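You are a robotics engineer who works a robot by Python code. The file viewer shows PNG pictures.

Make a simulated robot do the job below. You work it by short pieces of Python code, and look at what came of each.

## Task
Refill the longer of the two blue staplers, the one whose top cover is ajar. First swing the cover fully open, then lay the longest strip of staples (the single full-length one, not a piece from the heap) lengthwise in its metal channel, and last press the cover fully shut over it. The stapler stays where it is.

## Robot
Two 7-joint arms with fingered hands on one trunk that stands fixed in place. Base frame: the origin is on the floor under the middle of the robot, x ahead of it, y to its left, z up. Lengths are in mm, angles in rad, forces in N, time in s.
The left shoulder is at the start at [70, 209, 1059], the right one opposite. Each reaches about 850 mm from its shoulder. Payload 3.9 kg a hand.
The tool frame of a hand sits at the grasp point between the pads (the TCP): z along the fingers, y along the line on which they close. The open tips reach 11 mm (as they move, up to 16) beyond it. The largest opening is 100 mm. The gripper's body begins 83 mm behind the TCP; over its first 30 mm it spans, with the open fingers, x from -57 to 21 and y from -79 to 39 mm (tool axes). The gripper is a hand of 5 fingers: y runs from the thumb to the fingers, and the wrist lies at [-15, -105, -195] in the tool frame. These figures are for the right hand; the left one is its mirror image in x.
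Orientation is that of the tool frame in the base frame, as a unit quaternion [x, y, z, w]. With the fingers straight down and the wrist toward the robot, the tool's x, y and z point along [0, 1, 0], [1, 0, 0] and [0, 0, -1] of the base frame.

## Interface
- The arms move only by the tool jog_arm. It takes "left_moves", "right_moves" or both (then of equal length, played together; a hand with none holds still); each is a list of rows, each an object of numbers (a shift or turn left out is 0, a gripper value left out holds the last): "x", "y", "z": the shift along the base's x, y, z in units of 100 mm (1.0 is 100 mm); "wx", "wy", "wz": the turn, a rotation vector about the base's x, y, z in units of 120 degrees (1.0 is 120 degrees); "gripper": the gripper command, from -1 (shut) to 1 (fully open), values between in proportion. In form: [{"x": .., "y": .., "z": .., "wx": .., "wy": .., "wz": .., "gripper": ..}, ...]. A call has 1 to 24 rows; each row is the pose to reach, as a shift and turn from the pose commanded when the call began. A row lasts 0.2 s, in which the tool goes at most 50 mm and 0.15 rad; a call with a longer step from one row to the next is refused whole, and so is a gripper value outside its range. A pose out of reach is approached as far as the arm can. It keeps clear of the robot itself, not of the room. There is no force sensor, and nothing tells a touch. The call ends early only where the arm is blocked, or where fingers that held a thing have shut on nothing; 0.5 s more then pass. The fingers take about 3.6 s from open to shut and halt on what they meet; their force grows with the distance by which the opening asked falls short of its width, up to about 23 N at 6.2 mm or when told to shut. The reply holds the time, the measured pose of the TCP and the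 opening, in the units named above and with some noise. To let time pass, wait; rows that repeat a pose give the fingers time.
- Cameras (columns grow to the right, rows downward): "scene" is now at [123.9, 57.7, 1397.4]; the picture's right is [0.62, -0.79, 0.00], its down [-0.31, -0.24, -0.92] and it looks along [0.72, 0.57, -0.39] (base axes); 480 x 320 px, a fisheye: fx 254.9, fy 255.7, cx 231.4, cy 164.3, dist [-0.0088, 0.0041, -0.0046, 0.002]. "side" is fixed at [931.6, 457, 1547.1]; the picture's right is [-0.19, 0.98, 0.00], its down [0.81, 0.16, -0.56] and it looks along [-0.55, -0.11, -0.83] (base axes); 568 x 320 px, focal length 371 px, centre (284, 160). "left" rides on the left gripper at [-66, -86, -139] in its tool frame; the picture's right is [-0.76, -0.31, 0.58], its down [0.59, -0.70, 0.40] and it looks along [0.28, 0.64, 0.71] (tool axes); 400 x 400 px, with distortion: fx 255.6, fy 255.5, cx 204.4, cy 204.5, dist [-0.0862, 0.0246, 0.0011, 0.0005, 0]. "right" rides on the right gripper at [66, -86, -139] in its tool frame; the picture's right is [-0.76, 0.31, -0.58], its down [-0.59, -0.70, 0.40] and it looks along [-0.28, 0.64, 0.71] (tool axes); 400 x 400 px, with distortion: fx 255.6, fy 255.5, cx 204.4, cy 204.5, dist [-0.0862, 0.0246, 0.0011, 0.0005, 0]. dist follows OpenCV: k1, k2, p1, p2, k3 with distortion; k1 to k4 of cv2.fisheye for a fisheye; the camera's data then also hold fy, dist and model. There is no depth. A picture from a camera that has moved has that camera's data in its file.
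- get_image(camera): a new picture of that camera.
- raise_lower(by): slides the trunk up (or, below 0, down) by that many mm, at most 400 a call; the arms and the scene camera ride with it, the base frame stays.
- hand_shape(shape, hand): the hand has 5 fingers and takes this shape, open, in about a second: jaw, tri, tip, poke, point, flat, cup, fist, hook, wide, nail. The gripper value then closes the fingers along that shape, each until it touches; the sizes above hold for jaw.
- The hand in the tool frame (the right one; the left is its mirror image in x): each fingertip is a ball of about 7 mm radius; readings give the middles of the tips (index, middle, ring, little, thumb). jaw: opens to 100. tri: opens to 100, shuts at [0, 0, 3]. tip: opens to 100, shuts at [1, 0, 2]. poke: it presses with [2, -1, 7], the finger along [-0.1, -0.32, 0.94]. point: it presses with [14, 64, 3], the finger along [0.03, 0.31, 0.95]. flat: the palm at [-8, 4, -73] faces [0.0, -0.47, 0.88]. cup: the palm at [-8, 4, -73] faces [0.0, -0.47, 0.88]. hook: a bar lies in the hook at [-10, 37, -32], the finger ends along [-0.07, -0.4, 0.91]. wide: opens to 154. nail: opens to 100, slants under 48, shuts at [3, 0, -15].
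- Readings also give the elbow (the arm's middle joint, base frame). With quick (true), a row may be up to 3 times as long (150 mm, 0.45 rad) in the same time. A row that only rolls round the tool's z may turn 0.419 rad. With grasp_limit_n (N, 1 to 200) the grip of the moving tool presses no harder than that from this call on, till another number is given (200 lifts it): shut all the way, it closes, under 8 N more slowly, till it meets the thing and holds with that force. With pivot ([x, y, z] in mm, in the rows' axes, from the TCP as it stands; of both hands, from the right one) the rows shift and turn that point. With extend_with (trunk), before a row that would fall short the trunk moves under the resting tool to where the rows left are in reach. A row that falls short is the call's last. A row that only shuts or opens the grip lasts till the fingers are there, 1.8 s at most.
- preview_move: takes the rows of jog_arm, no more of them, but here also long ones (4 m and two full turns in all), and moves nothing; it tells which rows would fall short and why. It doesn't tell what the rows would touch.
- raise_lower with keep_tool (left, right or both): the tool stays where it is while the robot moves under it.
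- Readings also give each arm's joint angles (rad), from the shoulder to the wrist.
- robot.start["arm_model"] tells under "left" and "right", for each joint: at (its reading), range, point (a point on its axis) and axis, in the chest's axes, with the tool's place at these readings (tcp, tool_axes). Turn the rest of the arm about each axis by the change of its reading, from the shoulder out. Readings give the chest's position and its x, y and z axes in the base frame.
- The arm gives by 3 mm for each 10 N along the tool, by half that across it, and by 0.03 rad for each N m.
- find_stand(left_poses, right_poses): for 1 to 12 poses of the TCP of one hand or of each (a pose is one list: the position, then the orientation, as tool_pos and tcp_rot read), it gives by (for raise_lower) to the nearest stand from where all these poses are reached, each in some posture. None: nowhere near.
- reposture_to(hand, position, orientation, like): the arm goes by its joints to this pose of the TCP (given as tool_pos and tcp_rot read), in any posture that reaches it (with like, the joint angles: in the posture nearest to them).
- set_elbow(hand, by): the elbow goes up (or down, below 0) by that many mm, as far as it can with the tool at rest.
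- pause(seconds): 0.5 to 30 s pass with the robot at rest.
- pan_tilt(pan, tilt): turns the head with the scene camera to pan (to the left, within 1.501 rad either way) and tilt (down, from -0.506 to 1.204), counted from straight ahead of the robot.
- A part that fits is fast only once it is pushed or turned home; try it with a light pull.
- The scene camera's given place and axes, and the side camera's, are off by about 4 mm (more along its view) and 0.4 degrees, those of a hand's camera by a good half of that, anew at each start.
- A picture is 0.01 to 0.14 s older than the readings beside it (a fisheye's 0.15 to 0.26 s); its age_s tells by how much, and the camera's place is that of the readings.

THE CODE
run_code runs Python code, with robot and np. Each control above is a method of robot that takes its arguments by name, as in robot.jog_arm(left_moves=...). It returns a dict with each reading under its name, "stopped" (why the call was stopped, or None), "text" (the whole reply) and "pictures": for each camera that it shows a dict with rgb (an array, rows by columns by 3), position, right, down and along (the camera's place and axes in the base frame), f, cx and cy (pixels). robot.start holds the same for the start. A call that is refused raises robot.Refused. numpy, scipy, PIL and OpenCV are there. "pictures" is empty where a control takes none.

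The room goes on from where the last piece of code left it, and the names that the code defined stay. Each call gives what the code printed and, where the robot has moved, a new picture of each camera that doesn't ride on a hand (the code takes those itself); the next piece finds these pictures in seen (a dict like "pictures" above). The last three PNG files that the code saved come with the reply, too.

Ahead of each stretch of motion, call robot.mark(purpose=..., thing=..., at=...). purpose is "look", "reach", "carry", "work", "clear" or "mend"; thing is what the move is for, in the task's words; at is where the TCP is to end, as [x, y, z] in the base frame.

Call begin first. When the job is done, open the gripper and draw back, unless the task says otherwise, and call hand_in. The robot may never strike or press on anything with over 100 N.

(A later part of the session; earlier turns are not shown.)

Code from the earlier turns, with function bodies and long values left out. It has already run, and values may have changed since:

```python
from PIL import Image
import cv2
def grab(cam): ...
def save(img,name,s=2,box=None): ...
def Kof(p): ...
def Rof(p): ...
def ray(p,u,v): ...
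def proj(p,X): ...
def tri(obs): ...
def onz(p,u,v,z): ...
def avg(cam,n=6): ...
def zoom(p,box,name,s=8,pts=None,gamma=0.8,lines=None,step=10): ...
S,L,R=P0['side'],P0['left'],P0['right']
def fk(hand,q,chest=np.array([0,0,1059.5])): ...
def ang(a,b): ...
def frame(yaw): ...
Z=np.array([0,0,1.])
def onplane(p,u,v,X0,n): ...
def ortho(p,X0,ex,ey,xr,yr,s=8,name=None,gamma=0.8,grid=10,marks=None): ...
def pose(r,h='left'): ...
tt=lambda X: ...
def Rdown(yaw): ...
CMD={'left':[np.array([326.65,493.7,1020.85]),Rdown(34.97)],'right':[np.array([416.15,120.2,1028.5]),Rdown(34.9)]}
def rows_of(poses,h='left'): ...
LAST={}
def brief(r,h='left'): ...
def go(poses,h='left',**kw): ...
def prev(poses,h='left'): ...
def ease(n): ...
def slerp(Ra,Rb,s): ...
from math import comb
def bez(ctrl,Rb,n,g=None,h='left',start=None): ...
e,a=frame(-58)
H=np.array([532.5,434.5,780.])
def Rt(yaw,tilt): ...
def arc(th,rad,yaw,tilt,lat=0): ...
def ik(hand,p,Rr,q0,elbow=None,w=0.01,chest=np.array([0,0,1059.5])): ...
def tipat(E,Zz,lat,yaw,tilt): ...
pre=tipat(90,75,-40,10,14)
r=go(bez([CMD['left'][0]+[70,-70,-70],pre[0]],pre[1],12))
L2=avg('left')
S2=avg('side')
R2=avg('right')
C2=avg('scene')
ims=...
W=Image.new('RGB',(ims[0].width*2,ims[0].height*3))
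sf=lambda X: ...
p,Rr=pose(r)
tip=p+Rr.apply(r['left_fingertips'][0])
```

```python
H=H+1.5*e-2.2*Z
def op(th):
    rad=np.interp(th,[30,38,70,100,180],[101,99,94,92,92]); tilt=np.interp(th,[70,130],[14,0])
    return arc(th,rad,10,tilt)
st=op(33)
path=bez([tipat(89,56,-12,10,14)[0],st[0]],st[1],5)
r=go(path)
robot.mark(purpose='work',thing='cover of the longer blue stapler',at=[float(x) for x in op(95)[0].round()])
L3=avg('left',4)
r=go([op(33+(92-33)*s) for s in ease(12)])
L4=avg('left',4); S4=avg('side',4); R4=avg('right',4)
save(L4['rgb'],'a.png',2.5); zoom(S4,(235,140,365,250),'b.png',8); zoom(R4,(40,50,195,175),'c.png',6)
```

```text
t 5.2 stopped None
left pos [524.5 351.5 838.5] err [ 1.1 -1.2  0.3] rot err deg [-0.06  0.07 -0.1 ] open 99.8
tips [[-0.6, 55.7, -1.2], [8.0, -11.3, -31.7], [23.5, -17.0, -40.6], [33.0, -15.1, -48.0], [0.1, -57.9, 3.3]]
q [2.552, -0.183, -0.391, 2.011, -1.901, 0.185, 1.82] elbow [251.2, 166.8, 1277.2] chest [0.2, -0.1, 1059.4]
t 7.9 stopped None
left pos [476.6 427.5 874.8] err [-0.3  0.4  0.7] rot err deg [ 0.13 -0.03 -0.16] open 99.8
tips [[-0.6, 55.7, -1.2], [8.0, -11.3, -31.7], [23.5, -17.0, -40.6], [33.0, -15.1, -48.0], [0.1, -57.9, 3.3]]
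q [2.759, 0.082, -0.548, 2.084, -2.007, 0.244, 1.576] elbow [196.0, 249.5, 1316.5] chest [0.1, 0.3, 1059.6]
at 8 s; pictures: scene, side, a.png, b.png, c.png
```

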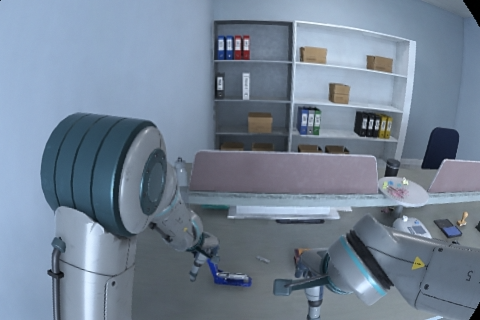

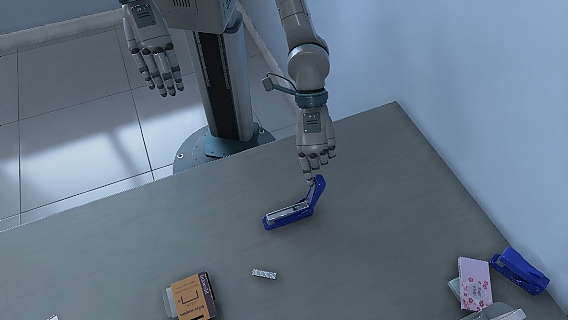

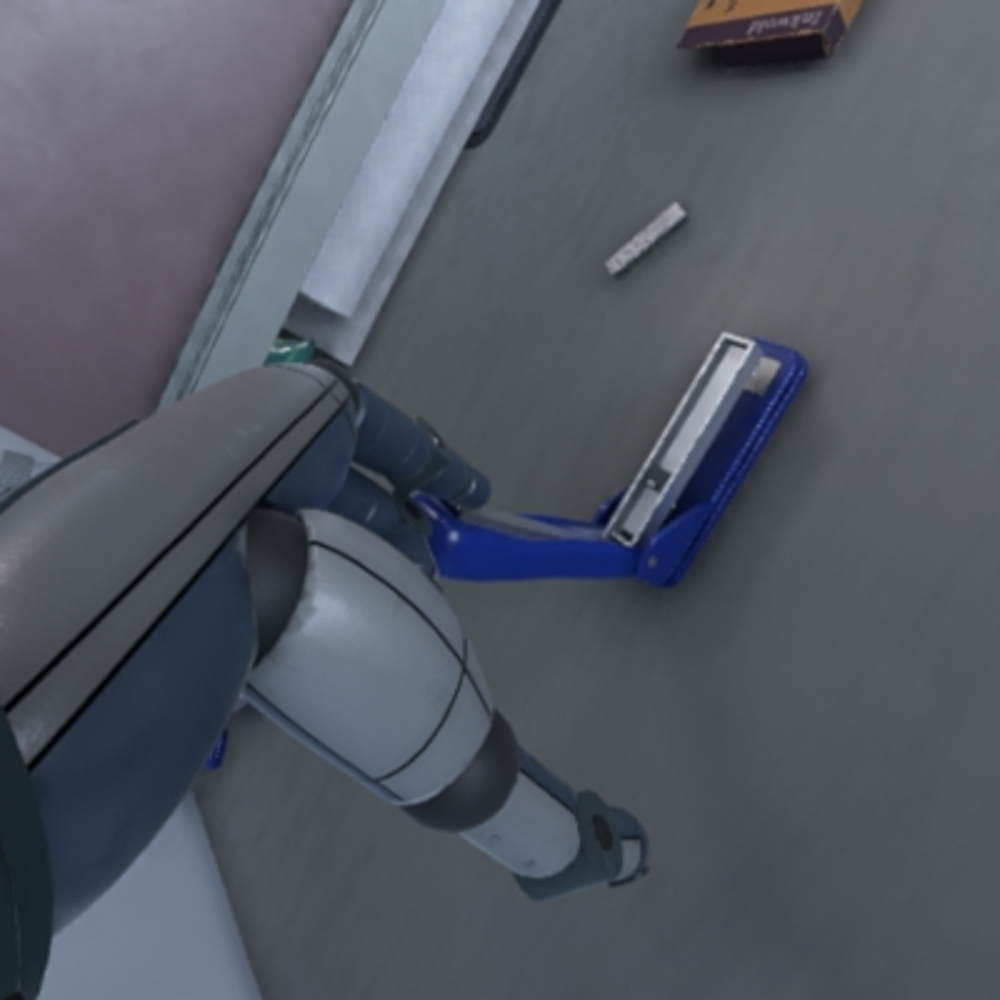

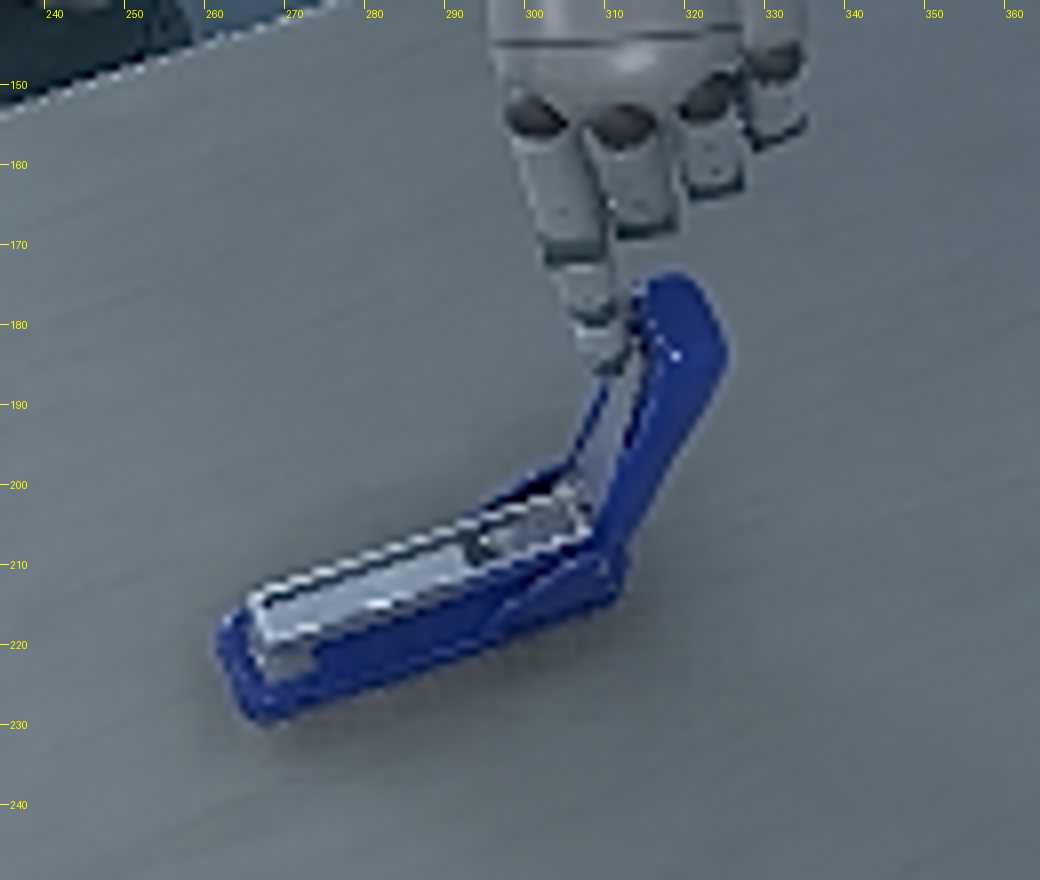

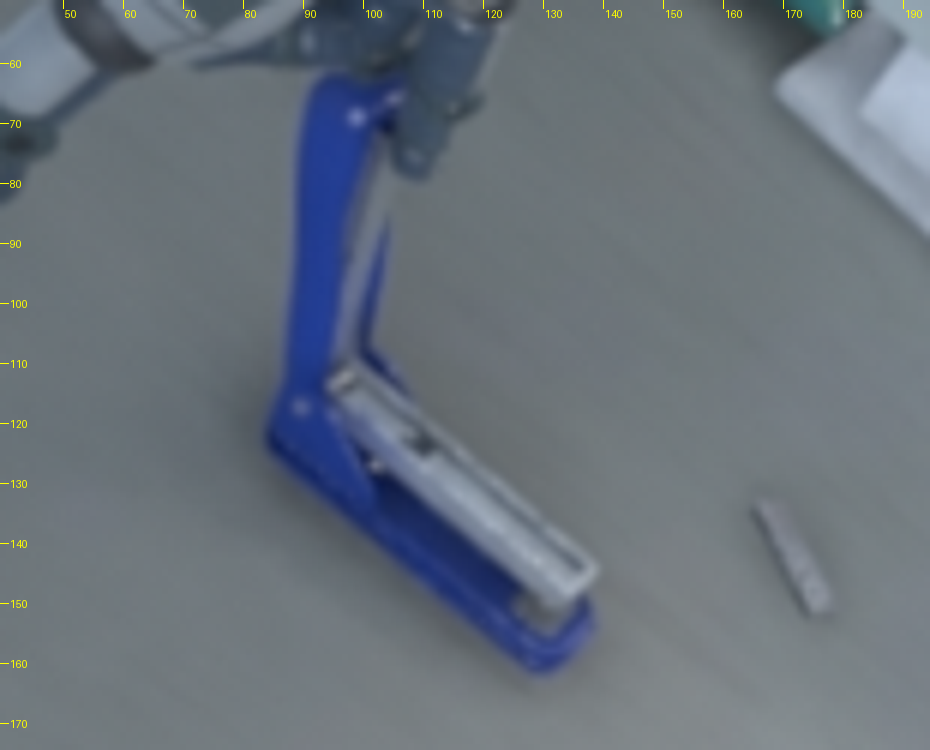

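```python
def shift(pa,pb,box):
    A=cv2.GaussianBlur(np.asarray(pa['rgb'],np.float32).mean(2),(0,0),0.8); B=cv2.GaussianBlur(np.asarray(pb['rgb'],np.float32).mean(2),(0,0),0.8)
    T=A[box[1]:box[3],box[0]:box[2]].copy(); M=np.array([[1,0,box[0]],[0,1,box[1]]],np.float32)
    try: cc,M=cv2.findTransformECC(T,B,M,cv2.MOTION_TRANSLATION,(3,100,1e-6),None,1)
    except Exception as ex: return np.array([9,9.])
    return (M[:,2]-box[:2]).round(2)
SB=(256,208,282,235); RB=(118,136,146,168)
print(shift(S,S4,SB),shift(R,R4,RB))
th=92; LOG=[]
while th<125:
    go([op(th+3),op(th+6)]); th+=6
    s_,r_,l_=avg('side',3),avg('right',3),avg('left',3); LOG.append((th,s_,r_,l_,LAST['r']))
    d1,d2=shift(S4,s_,SB),shift(R4,r_,RB); print('>>>',th,d1,d2)
    if np.linalg.norm(d1)>0.3 or np.linalg.norm(d2)>0.3: break
save(l_['rgb'],'a.png',2.5); zoom(s_,(245,140,385,250),'b.png',8); zoom(r_,(20,40,175,175),'c.png',6)
```

```text
[ 0.13 -0.21] [ 0.15 -0.14]
t 8.8 stopped None
left pos [472.3 432.5 872.7] err [ 0.5 -2.8  0.3] rot err deg [ 0.05  0.28 -0.23] open 99.8
tips [[-0.6, 55.7, -1.2], [8.0, -11.3, -31.7], [23.5, -17.0, -40.6], [33.0, -15.1, -48.0], [0.1, -57.9, 3.3]]
q [2.777, 0.131, -0.567, 2.084, -2.012, 0.251, 1.539] elbow [194.5, 263.6, 1315.1] chest [0.4, -0.3, 1059.6]
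>>> 98 [-0.03  0.05] [-0.21 -0.2 ]
t 9.6 stopped None
left pos [467.2 441.7 869.3] err [ 0.5 -1.7 -0.6] rot err deg [-0.13 -0.09 -0.01] open 99.8
tips [[-0.6, 55.7, -1.2], [8.0, -11.3, -31.7], [23.5, -17.0, -40.6], [33.0, -15.1, -48.0], [0.1, -57.9, 3.3]]
q [2.806, 0.197, -0.583, 2.084, -2.004, 0.239, 1.492] elbow [186.5, 282.3, 1312.4] chest [0.2, 0.1, 1059.6]
>>> 104 [-0.01 -0.02] [0.13 0.07]
t 10.5 stopped None
left pos [461.2 448.5 865.4] err [-0.6 -2.8 -1.1] rot err deg [ 0.07 -0.17  0.06] open 99.8
tips [[-0.6, 55.7, -1.2], [8.0, -11.3, -31.7], [23.5, -17.0, -40.6], [33.0, -15.1, -48.0], [0.1, -57.9, 3.3]]
q [2.831, 0.262, -0.6, 2.08, -2.002, 0.23, 1.443] elbow [177.8, 298.7, 1313.8] chest [0.2, 0.0, 1059.6]
>>> 110 [-0.02 -0.02] [0.17 0.06]
t 11.2 stopped None
left pos [457.4 458.1 863.6] err [ 0.3 -0.7  1.4] rot err deg [ 0.04 -0.35  0.06] open 99.8
tips [[-0.6, 55.7, -1.2], [8.0, -11.3, -31.7], [23.5, -17.0, -40.6], [33.0, -15.1, -48.0], [0.1, -57.9, 3.3]]
q [2.866, 0.335, -0.62, 2.075, -2.039, 0.215, 1.429] elbow [165.6, 318.4, 1311.7] chest [0.0, 0.5, 1059.5]
>>> 116 [-0.04 -0.01] [0.11 0.05]
t 12.0 stopped None
left pos [454.4 464.  856.3] err [ 1.8 -2.  -0.7] rot err deg [0.11 0.13 0.07] open 99.8
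tips [[-0.6, 55.7, -1.2], [8.0, -11.3, -31.7], [23.5, -17.0, -40.6], [33.0, -15.1, -48.0], [0.1, -57.9, 3.3]]
q [2.869, 0.37, -0.642, 2.063, -2.047, 0.234, 1.401] elbow [163.1, 329.3, 1306.1] chest [0.2, 0.1, 1059.5]
>>> 122 [-0.05 -0.01] [-0.01 -0.09]
t 12.8 stopped None
left pos [450.  471.5 852.2] err [ 1.6 -1.2  1.2] rot err deg [-0.09 -0.06  0.07] open 99.8
tips [[-0.6, 55.7, -1.2], [8.0, -11.3, -31.7], [23.5, -17.0, -40.6], [33.0, -15.1, -48.0], [0.1, -57.9, 3.3]]
q [2.899, 0.438, -0.665, 2.056, -2.049, 0.232, 1.354] elbow [154.3, 350.4, 1298.9] chest [0.2, 0.0, 1059.5]
>>> 128 [-0.08  0.02] [-0.05 -0.08]
at 13 s; pictures: scene, side, a.png, b.png, c.png
```

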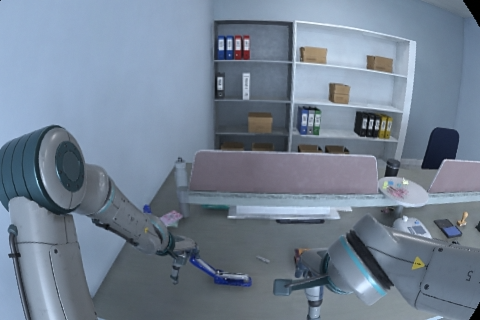

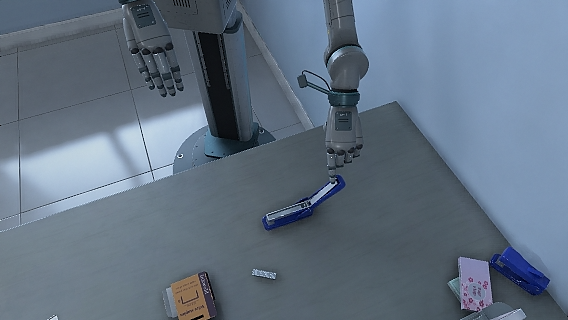

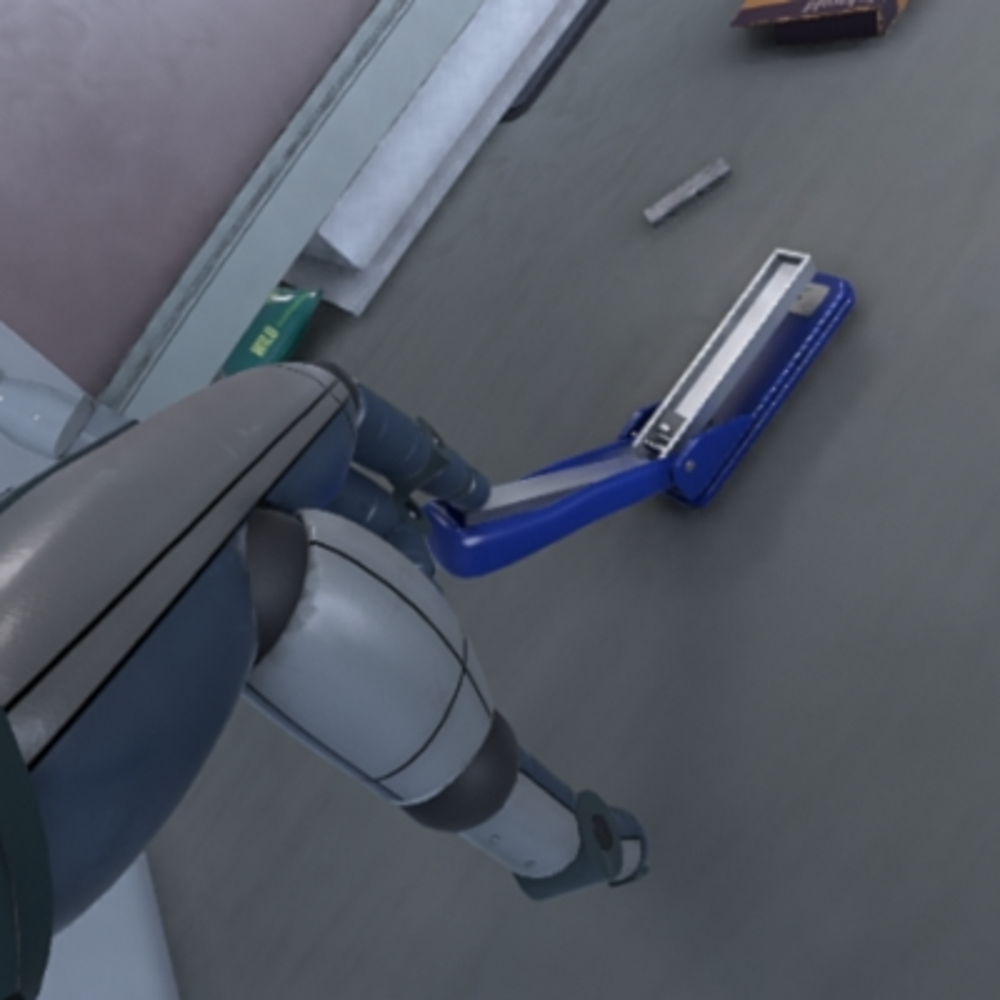

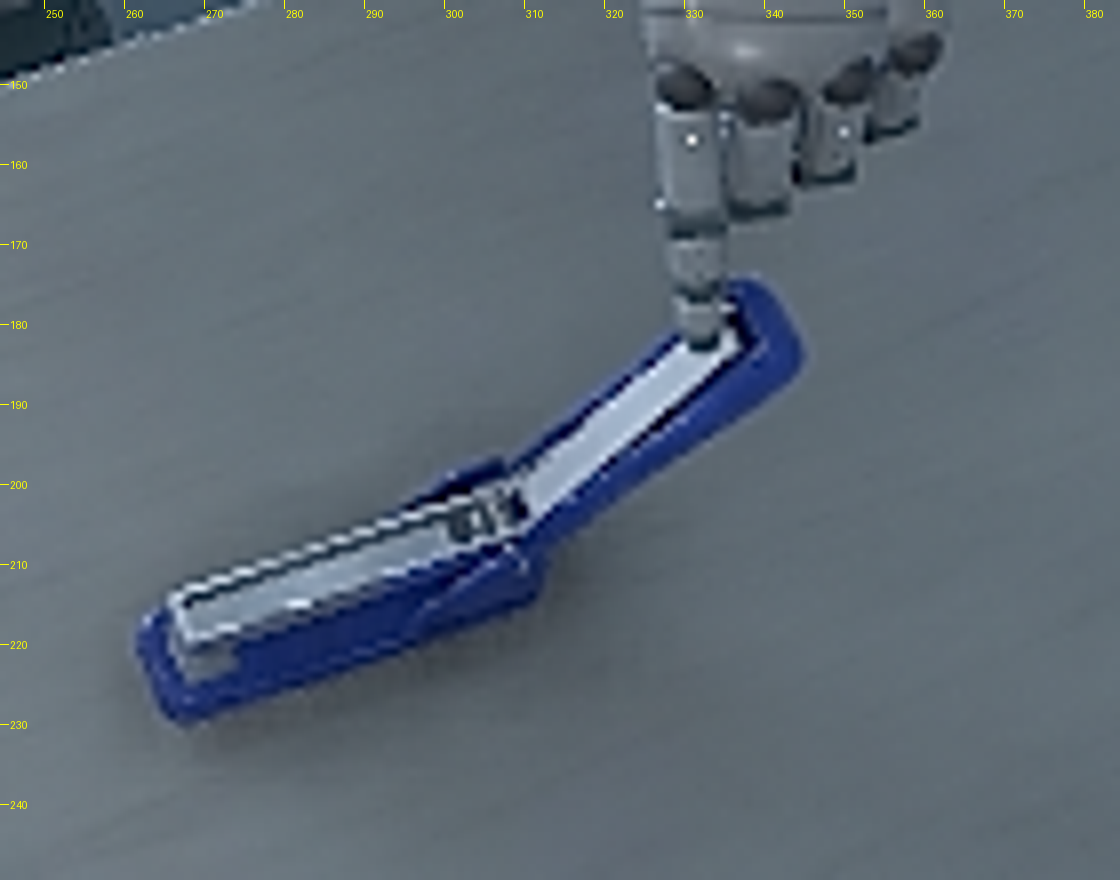

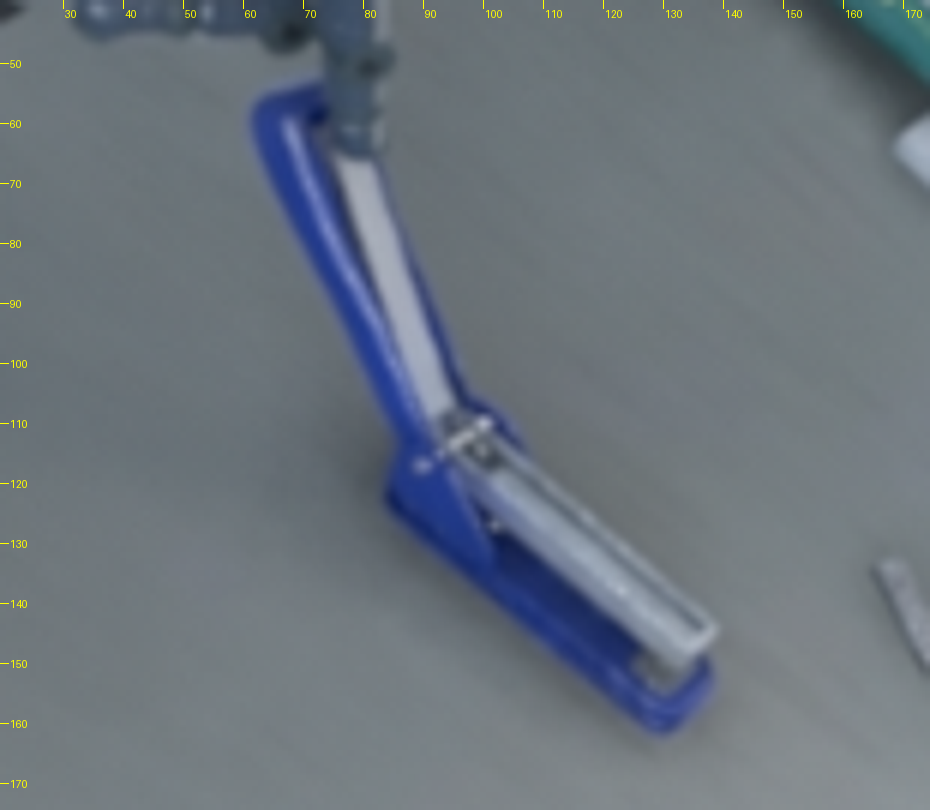

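```python
robot.mark(purpose='work',thing='cover of the longer blue stapler',at=[float(x) for x in op(165)[0].round()])
while th<168:
    go([op(th+3),op(th+6)]); th+=6
    s_,r_,l_=avg('side',3),avg('right',3),avg('left',3); LOG.append((th,s_,r_,l_,LAST['r']))
    d1,d2=shift(S4,s_,SB),shift(R4,r_,RB); print('>>>',th,d1,d2)
    if np.linalg.norm(d1)>0.3 or np.linalg.norm(d2)>0.5: break
save(l_['rgb'],'a.png',2.5); zoom(s_,(245,140,385,250),'b.png',8); zoom(r_,(20,40,175,175),'c.png',6)
```

```text
t 13.7 stopped None
left pos [444.4 478.  844.4] err [-0.2 -0.9 -0.1] rot err deg [-0.06 -0.25  0.14] open 99.8
tips [[-0.6, 55.7, -1.2], [8.0, -11.3, -31.7], [23.5, -17.0, -40.6], [33.0, -15.1, -48.0], [0.1, -57.9, 3.3]]
q [2.88, 0.445, -0.691, 2.047, -1.96, 0.272, 1.237] elbow [157.5, 348.7, 1296.6] chest [0.2, 0.0, 1059.8]
>>> 134 [-0.06 -0.06] [ 0.01 -0.09]
t 14.4 stopped None
left pos [441.  483.4 836.1] err [-0.1 -1.  -1.3] rot err deg [-0.06 -0.25  0.14] open 99.8
tips [[-0.6, 55.7, -1.2], [8.0, -11.3, -31.7], [23.5, -17.0, -40.6], [33.0, -15.1, -48.0], [0.1, -57.9, 3.3]]
q [2.859, 0.454, -0.705, 2.042, -1.894, 0.293, 1.152] elbow [163.2, 350.2, 1293.8] chest [0.2, 0.2, 1059.4]
>>> 140 [-0.04 -0.06] [-0.09 -0.11]
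t 15.1 stopped None
left pos [436.3 487.  830. ] err [-1.7 -2.4  0.3] rot err deg [-0.06 -0.25  0.07] open 99.8
tips [[-0.6, 55.7, -1.2], [8.0, -11.3, -31.7], [23.5, -17.0, -40.6], [33.0, -15.1, -48.0], [0.1, -57.9, 3.3]]
q [2.831, 0.454, -0.721, 2.037, -1.826, 0.326, 1.065] elbow [167.0, 354.7, 1293.1] chest [0.4, 0.1, 1059.6]
>>> 146 [-0.04 -0.08] [ 0.02 -0.14]
t 17.5 stopped None
left pos [434.1 493.3 822.6] err [-1.3 -0.3  1.1] rot err deg [-0.06 -0.25  0.14] open 99.8
tips [[-0.6, 55.7, -1.2], [8.0, -11.3, -31.7], [23.5, -17.0, -40.6], [33.0, -15.1, -48.0], [0.1, -57.9, 3.3]]
q [2.793, 0.452, -0.731, 2.025, -1.765, 0.363, 0.993] elbow [176.4, 353.1, 1285.8] chest [0.1, 0.1, 1059.1]
>>> 152 [-0.04 -0.07] [ 0.03 -0.12]
t 18.4 stopped None
left pos [432.3 496.1 813.4] err [-0.9 -0.9  0.6] rot err deg [-0.06 -0.25  0.07] open 99.8
tips [[-0.6, 55.7, -1.2], [8.0, -11.3, -31.7], [23.5, -17.0, -40.6], [33.0, -15.1, -48.0], [0.1, -57.9, 3.3]]
q [2.738, 0.447, -0.738, 2.014, -1.691, 0.414, 0.908] elbow [190.5, 351.1, 1281.3] chest [0.2, 0.6, 1060.2]
>>> 158 [-0.04 -0.08] [ 0.03 -0.16]
t 19.3 stopped None
left pos [430.3 498.9 804.2] err [-1.3 -0.8  0.5] rot err deg [-0.06 -0.25  0.07] open 99.8
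tips [[-0.6, 55.7, -1.2], [8.0, -11.3, -31.7], [23.5, -17.0, -40.6], [33.0, -15.1, -48.0], [0.1, -57.9, 3.3]]
q [2.681, 0.429, -0.747, 2.007, -1.632, 0.473, 0.843] elbow [203.1, 345.4, 1278.1] chest [0.2, 0.6, 1060.4]
>>> 164 [-0.05 -0.07] [-0.16  0.15]
t 19.9 stopped None
left pos [430.4 500.3 794.1] err [-0.  -1.2 -0.2] rot err deg [-0.07 -0.09  0.14] open 99.8
tips [[-0.6, 55.7, -1.2], [8.0, -11.3, -31.7], [23.5, -17.0, -40.6], [33.0, -15.1, -48.0], [0.1, -57.9, 3.3]]
q [2.662, 0.457, -0.738, 1.995, -1.593, 0.469, 0.796] elbow [206.2, 355.2, 1271.3] chest [0.1, 0.7, 1060.3]
>>> 170 [-0.04 -0.08] [ 0.08 -0.11]
at 20 s; pictures: scene, side, a.png, b.png, c.png
```

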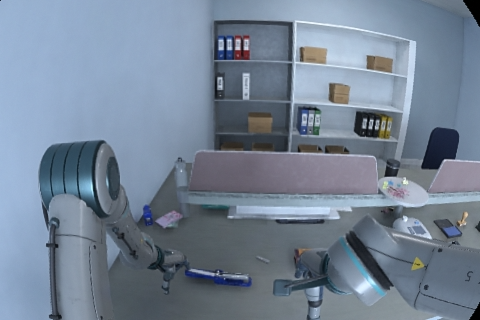

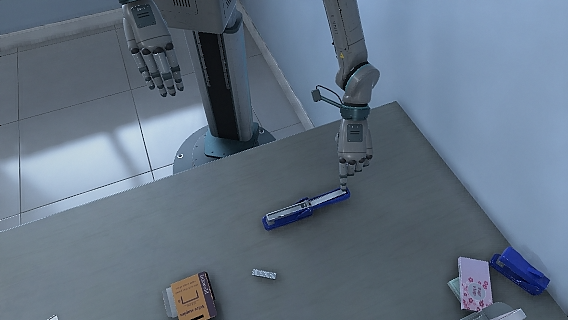

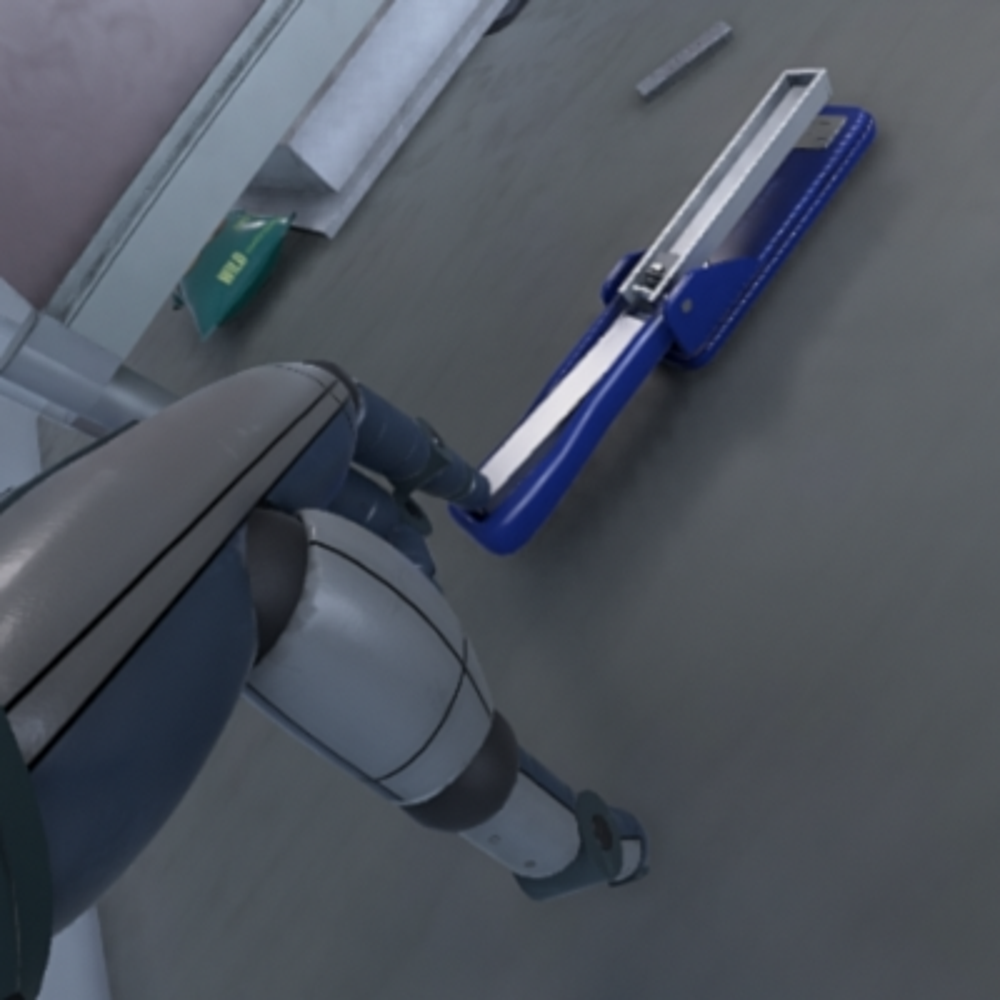

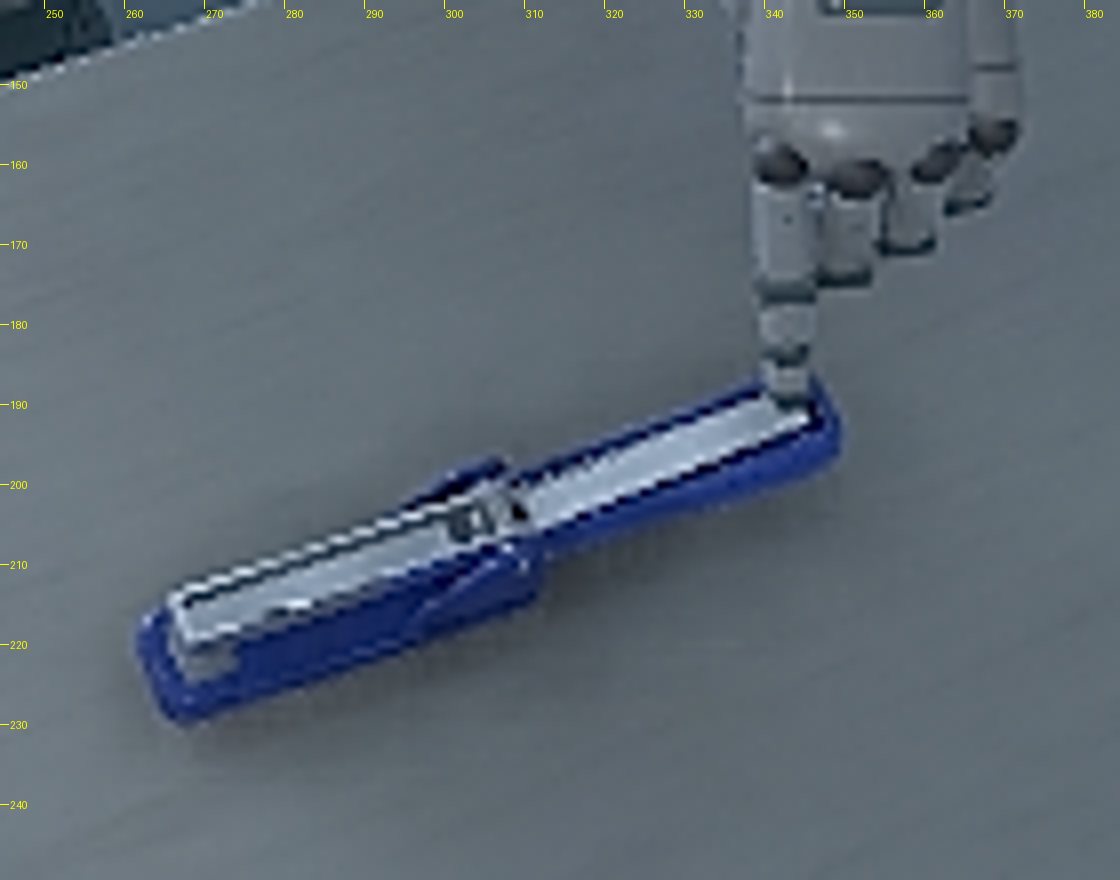

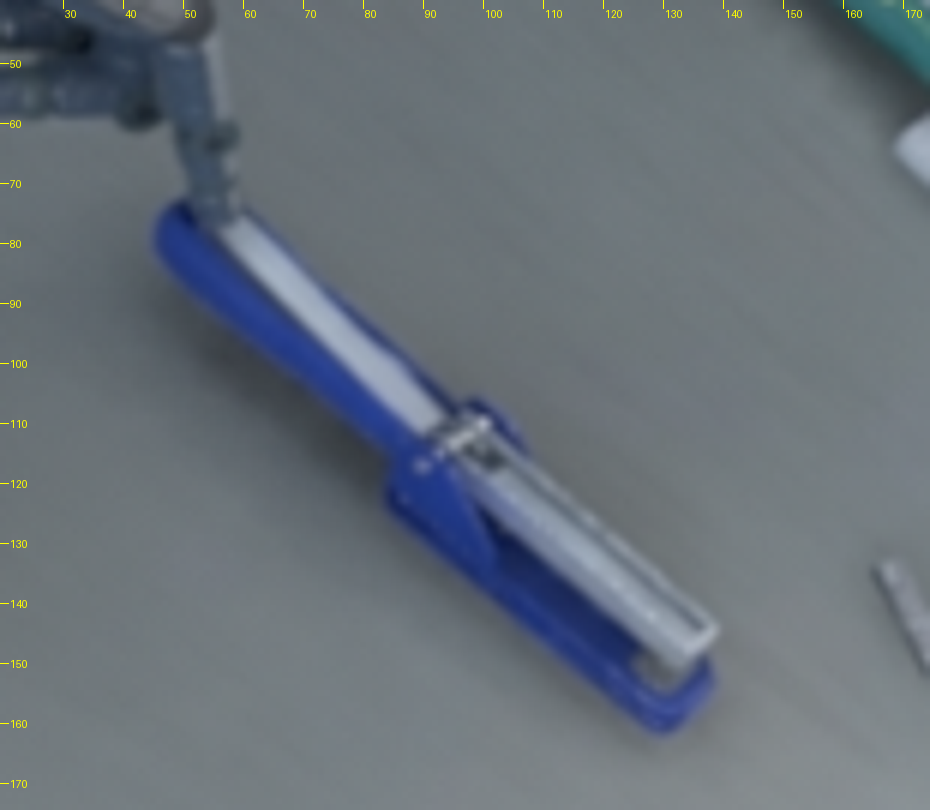

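```python
c_=avg('scene')
ims=[ortho(p,H+o*a,e,Z,(-125,125),(-45,45),5,'') for p,o in [(l_,-11),(r_,-11),(c_,-11)]]
W=Image.new('RGB',(ims[0].width,ims[0].height*3))
for i,im in enumerate(ims): W.paste(im,(0,i*im.height))
W.save('a.png')
zoom(l_,(230,15,360,160),'b.png',8,gamma=0.7)
```

```text
at 20 s; pictures: a.png, b.png
```

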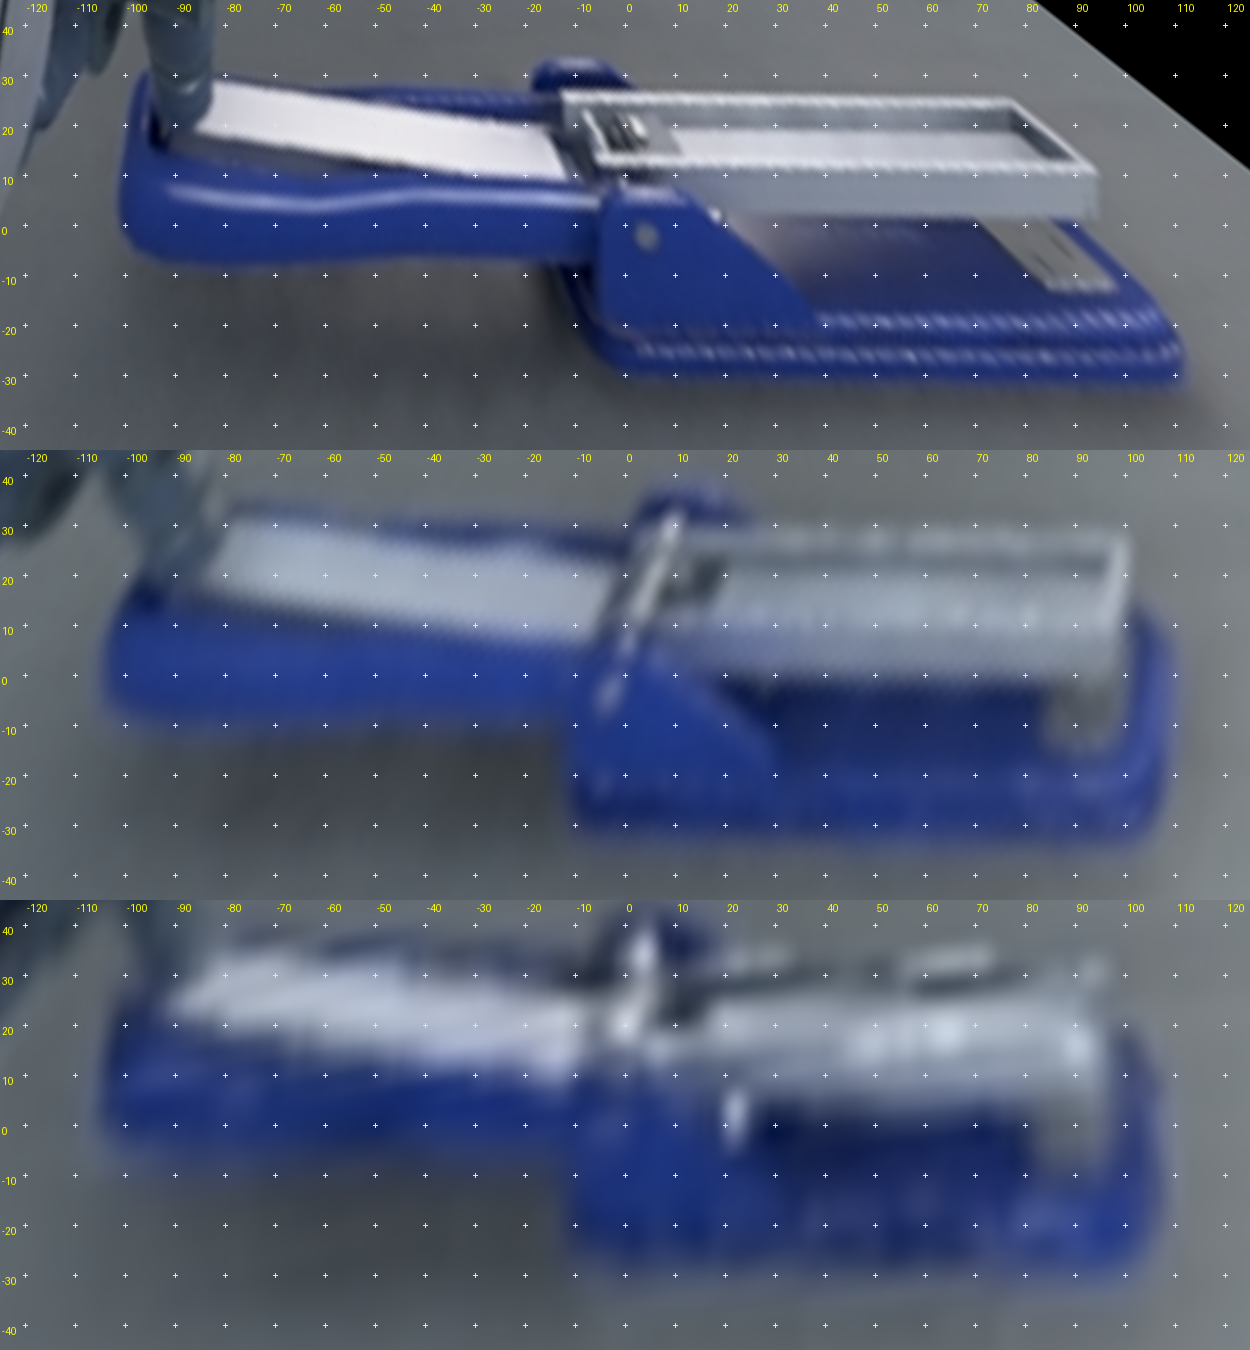

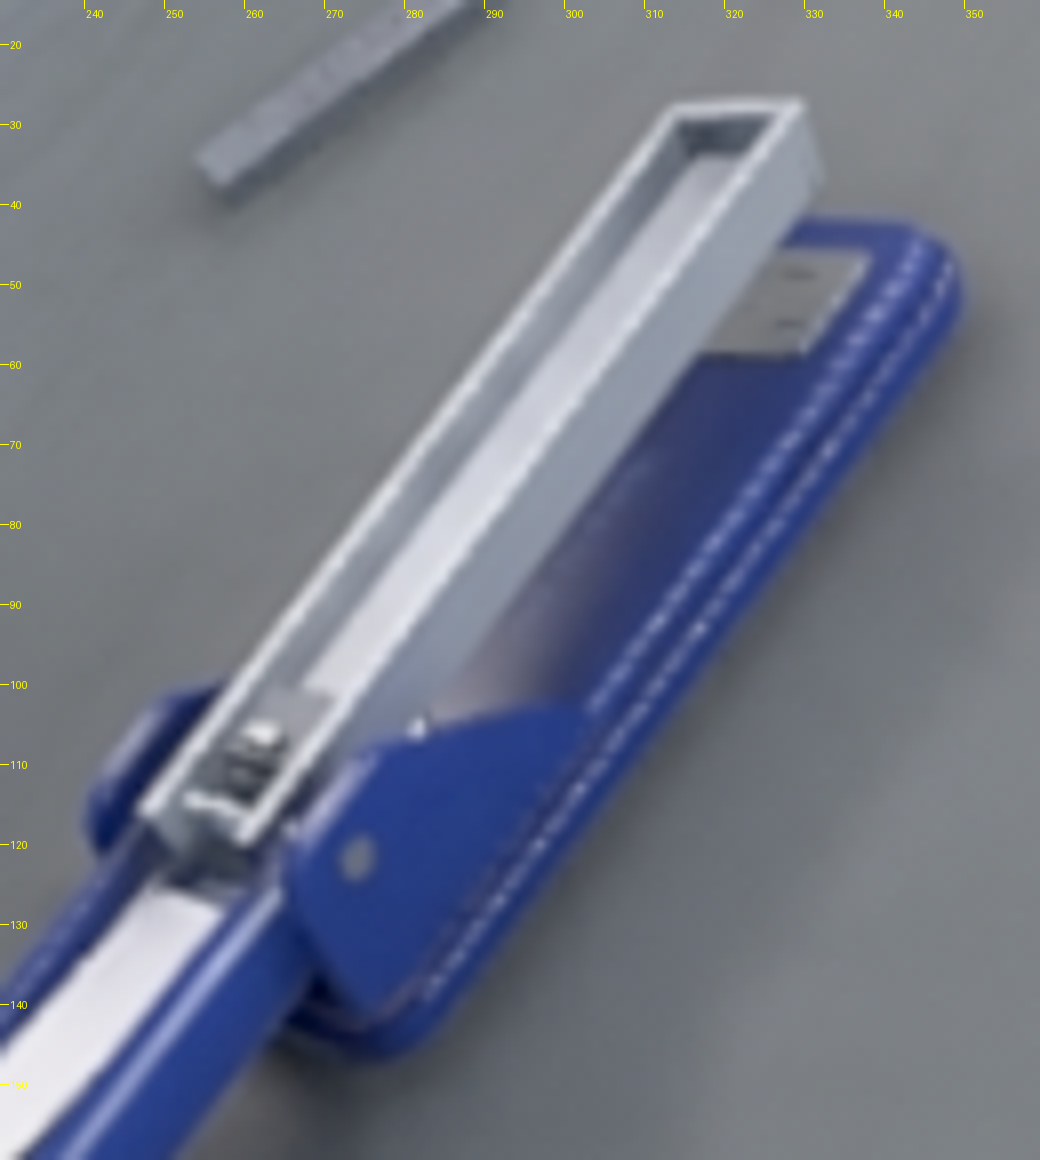

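```python
while th<178:
    go([op(th+3)]); th+=3
    s_,r_,l_=avg('side',3),avg('right',3),avg('left',3); LOG.append((th,s_,r_,l_,LAST['r']))
    d1,d2=shift(S4,s_,SB),shift(R4,r_,RB); print('>>>',th,d1,d2)
    if np.linalg.norm(d1)>0.25 or np.linalg.norm(d2)>0.45: break
save(l_['rgb'],'a.png',2.5); zoom(s_,(245,140,385,250),'b.png',8)
```

```text
t 20.4 stopped None
left pos [430.2 501.1 791. ] err [ 0.1 -1.   1.5] rot err deg [-0.06 -0.25  0.07] open 99.8
tips [[0.2, 55.8, -1.6], [8.0, -11.3, -31.7], [23.5, -17.0, -40.6], [33.0, -15.1, -48.0], [0.1, -57.9, 3.3]]
q [2.655, 0.466, -0.735, 1.993, -1.573, 0.468, 0.771] elbow [207.4, 354.5, 1270.3] chest [0.2, 0.7, 1060.3]
>>> 173 [ 0.32 -0.74] [ 0.11 -1.26]
at 20 s; pictures: scene, side, a.png, b.png
```

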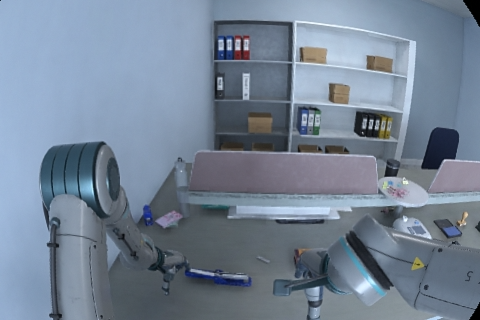

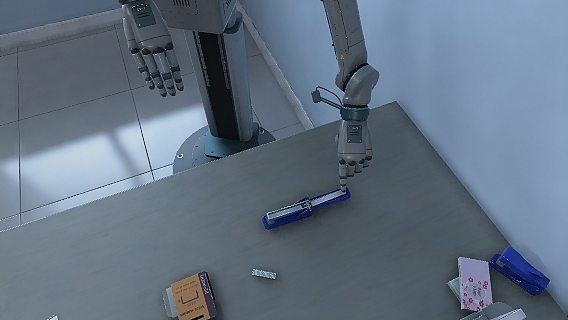

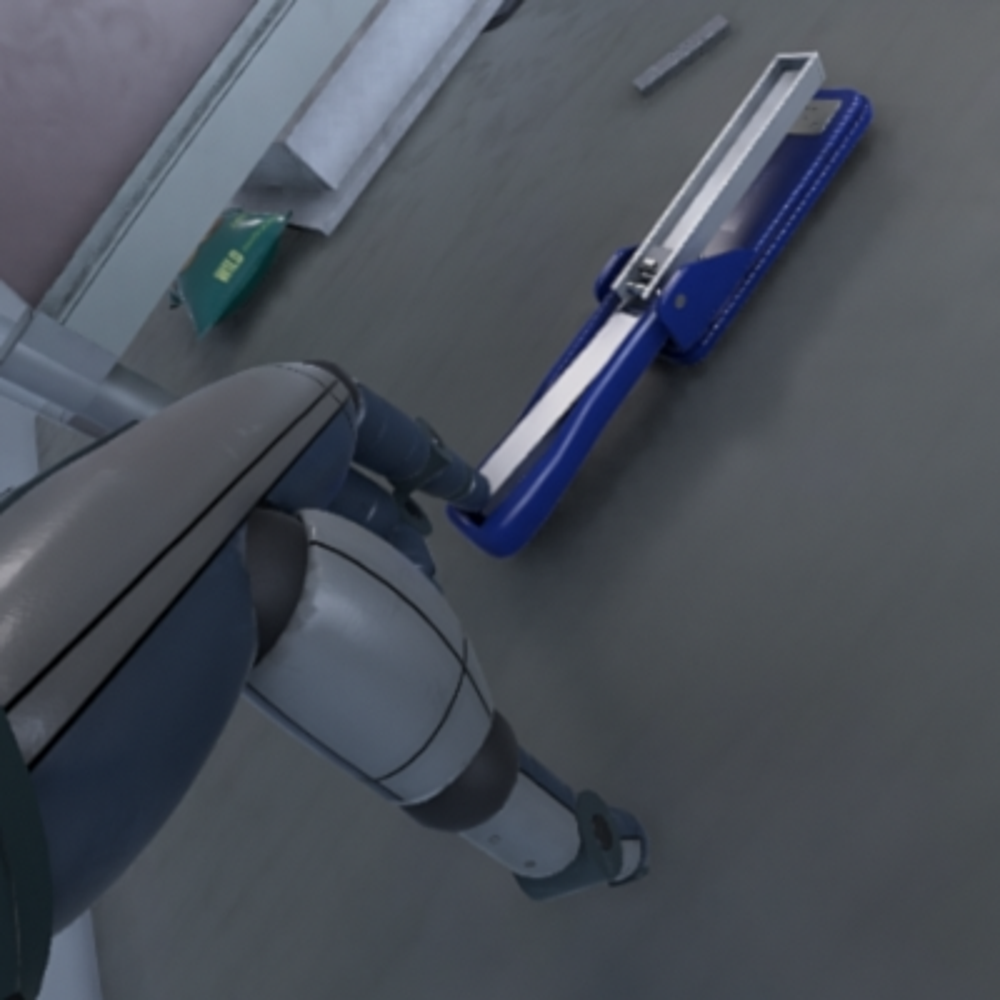

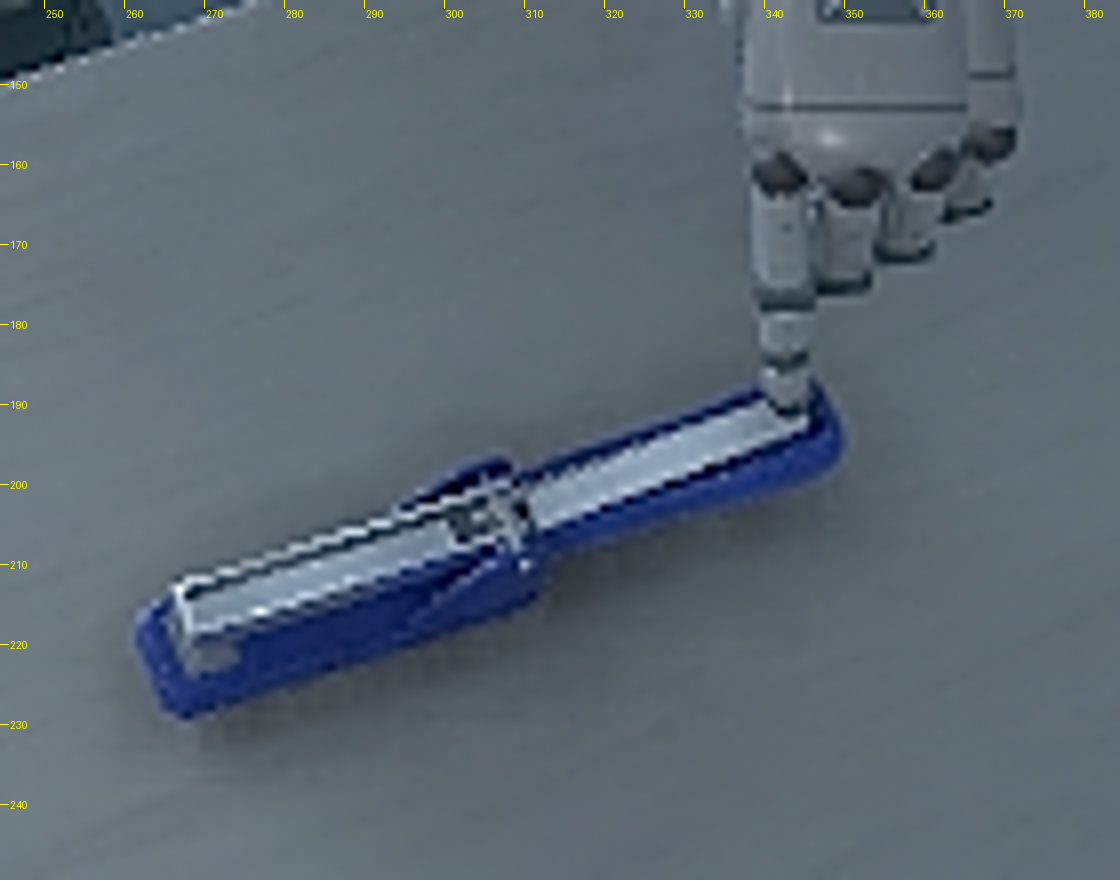

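```python
robot.mark(purpose='reach',thing='longest strip of staples',at=[702,367,752])
p,Rr=CMD['left']
up=[(p+[0,0,3],Rr),(p+[0,0,8],Rr),(p+[0,0,18],Rr)]
C=[p+[0,0,18],p+[0,0,110],np.array([660,385,880.]),np.array([702,367,800.])]
n=13; ss=[np.sin(np.pi/2*(i/n))**1.25 for i in range(1,n+1)]
path=up+[(sum(comb(3,i)*s**i*(1-s)**(3-i)*C[i] for i in range(4)),slerp(Rr,Rdown(0),s),-0.54) for s in ss]
print([round(float(np.linalg.norm(path[i+1][0]-path[i][0]))) for i in range(len(path)-1)])
t_=robot.preview_move(left_moves=rows_of(path))['text']; print(t_)
if t_.startswith('every'):
    r=go(path); r5=r
    L5,S5,R5=avg('left'),avg('side'),avg('right')
    print(shift(S4,S5,SB),shift(R4,R5,RB))
    save(L5['rgb'],'a.png',2.5); zoom(S5,(205,160,365,320),'b.png',6); zoom(R5,(120,70,230,180),'c.png',8)
```

```text
[5, 10, 18, 25, 32, 40, 44, 45, 41, 35, 27, 20, 13, 8, 3]
every row is in reach
left fingertips at the last pose, as now bent (base frame): [[757.0, 366.0, 801.0], [691.0, 374.0, 832.0], [685.0, 390.0, 841.0], [687.0, 399.0, 848.0], [644.0, 366.0, 797.0]]
t 24.1 stopped None
left pos [702.8 365.6 799.7] err [ 0.8 -1.4 -0.3] rot err deg [ 0.16 -0.16  0.16] open 22.3
tips [[-3.5, 18.3, -13.8], [8.5, -12.5, -32.4], [23.5, -17.0, -40.6], [33.6, -15.4, -49.1], [-3.5, -19.2, -14.3]]
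q [1.99, -0.01, -0.574, 1.147, -1.986, 0.663, 1.843] elbow [344.5, 222.5, 1150.9] chest [0.2, 0.6, 1059.7]
[9. 9.] [-0.61 -0.09]
at 24 s; pictures: scene, side, a.png, b.png, c.png
```

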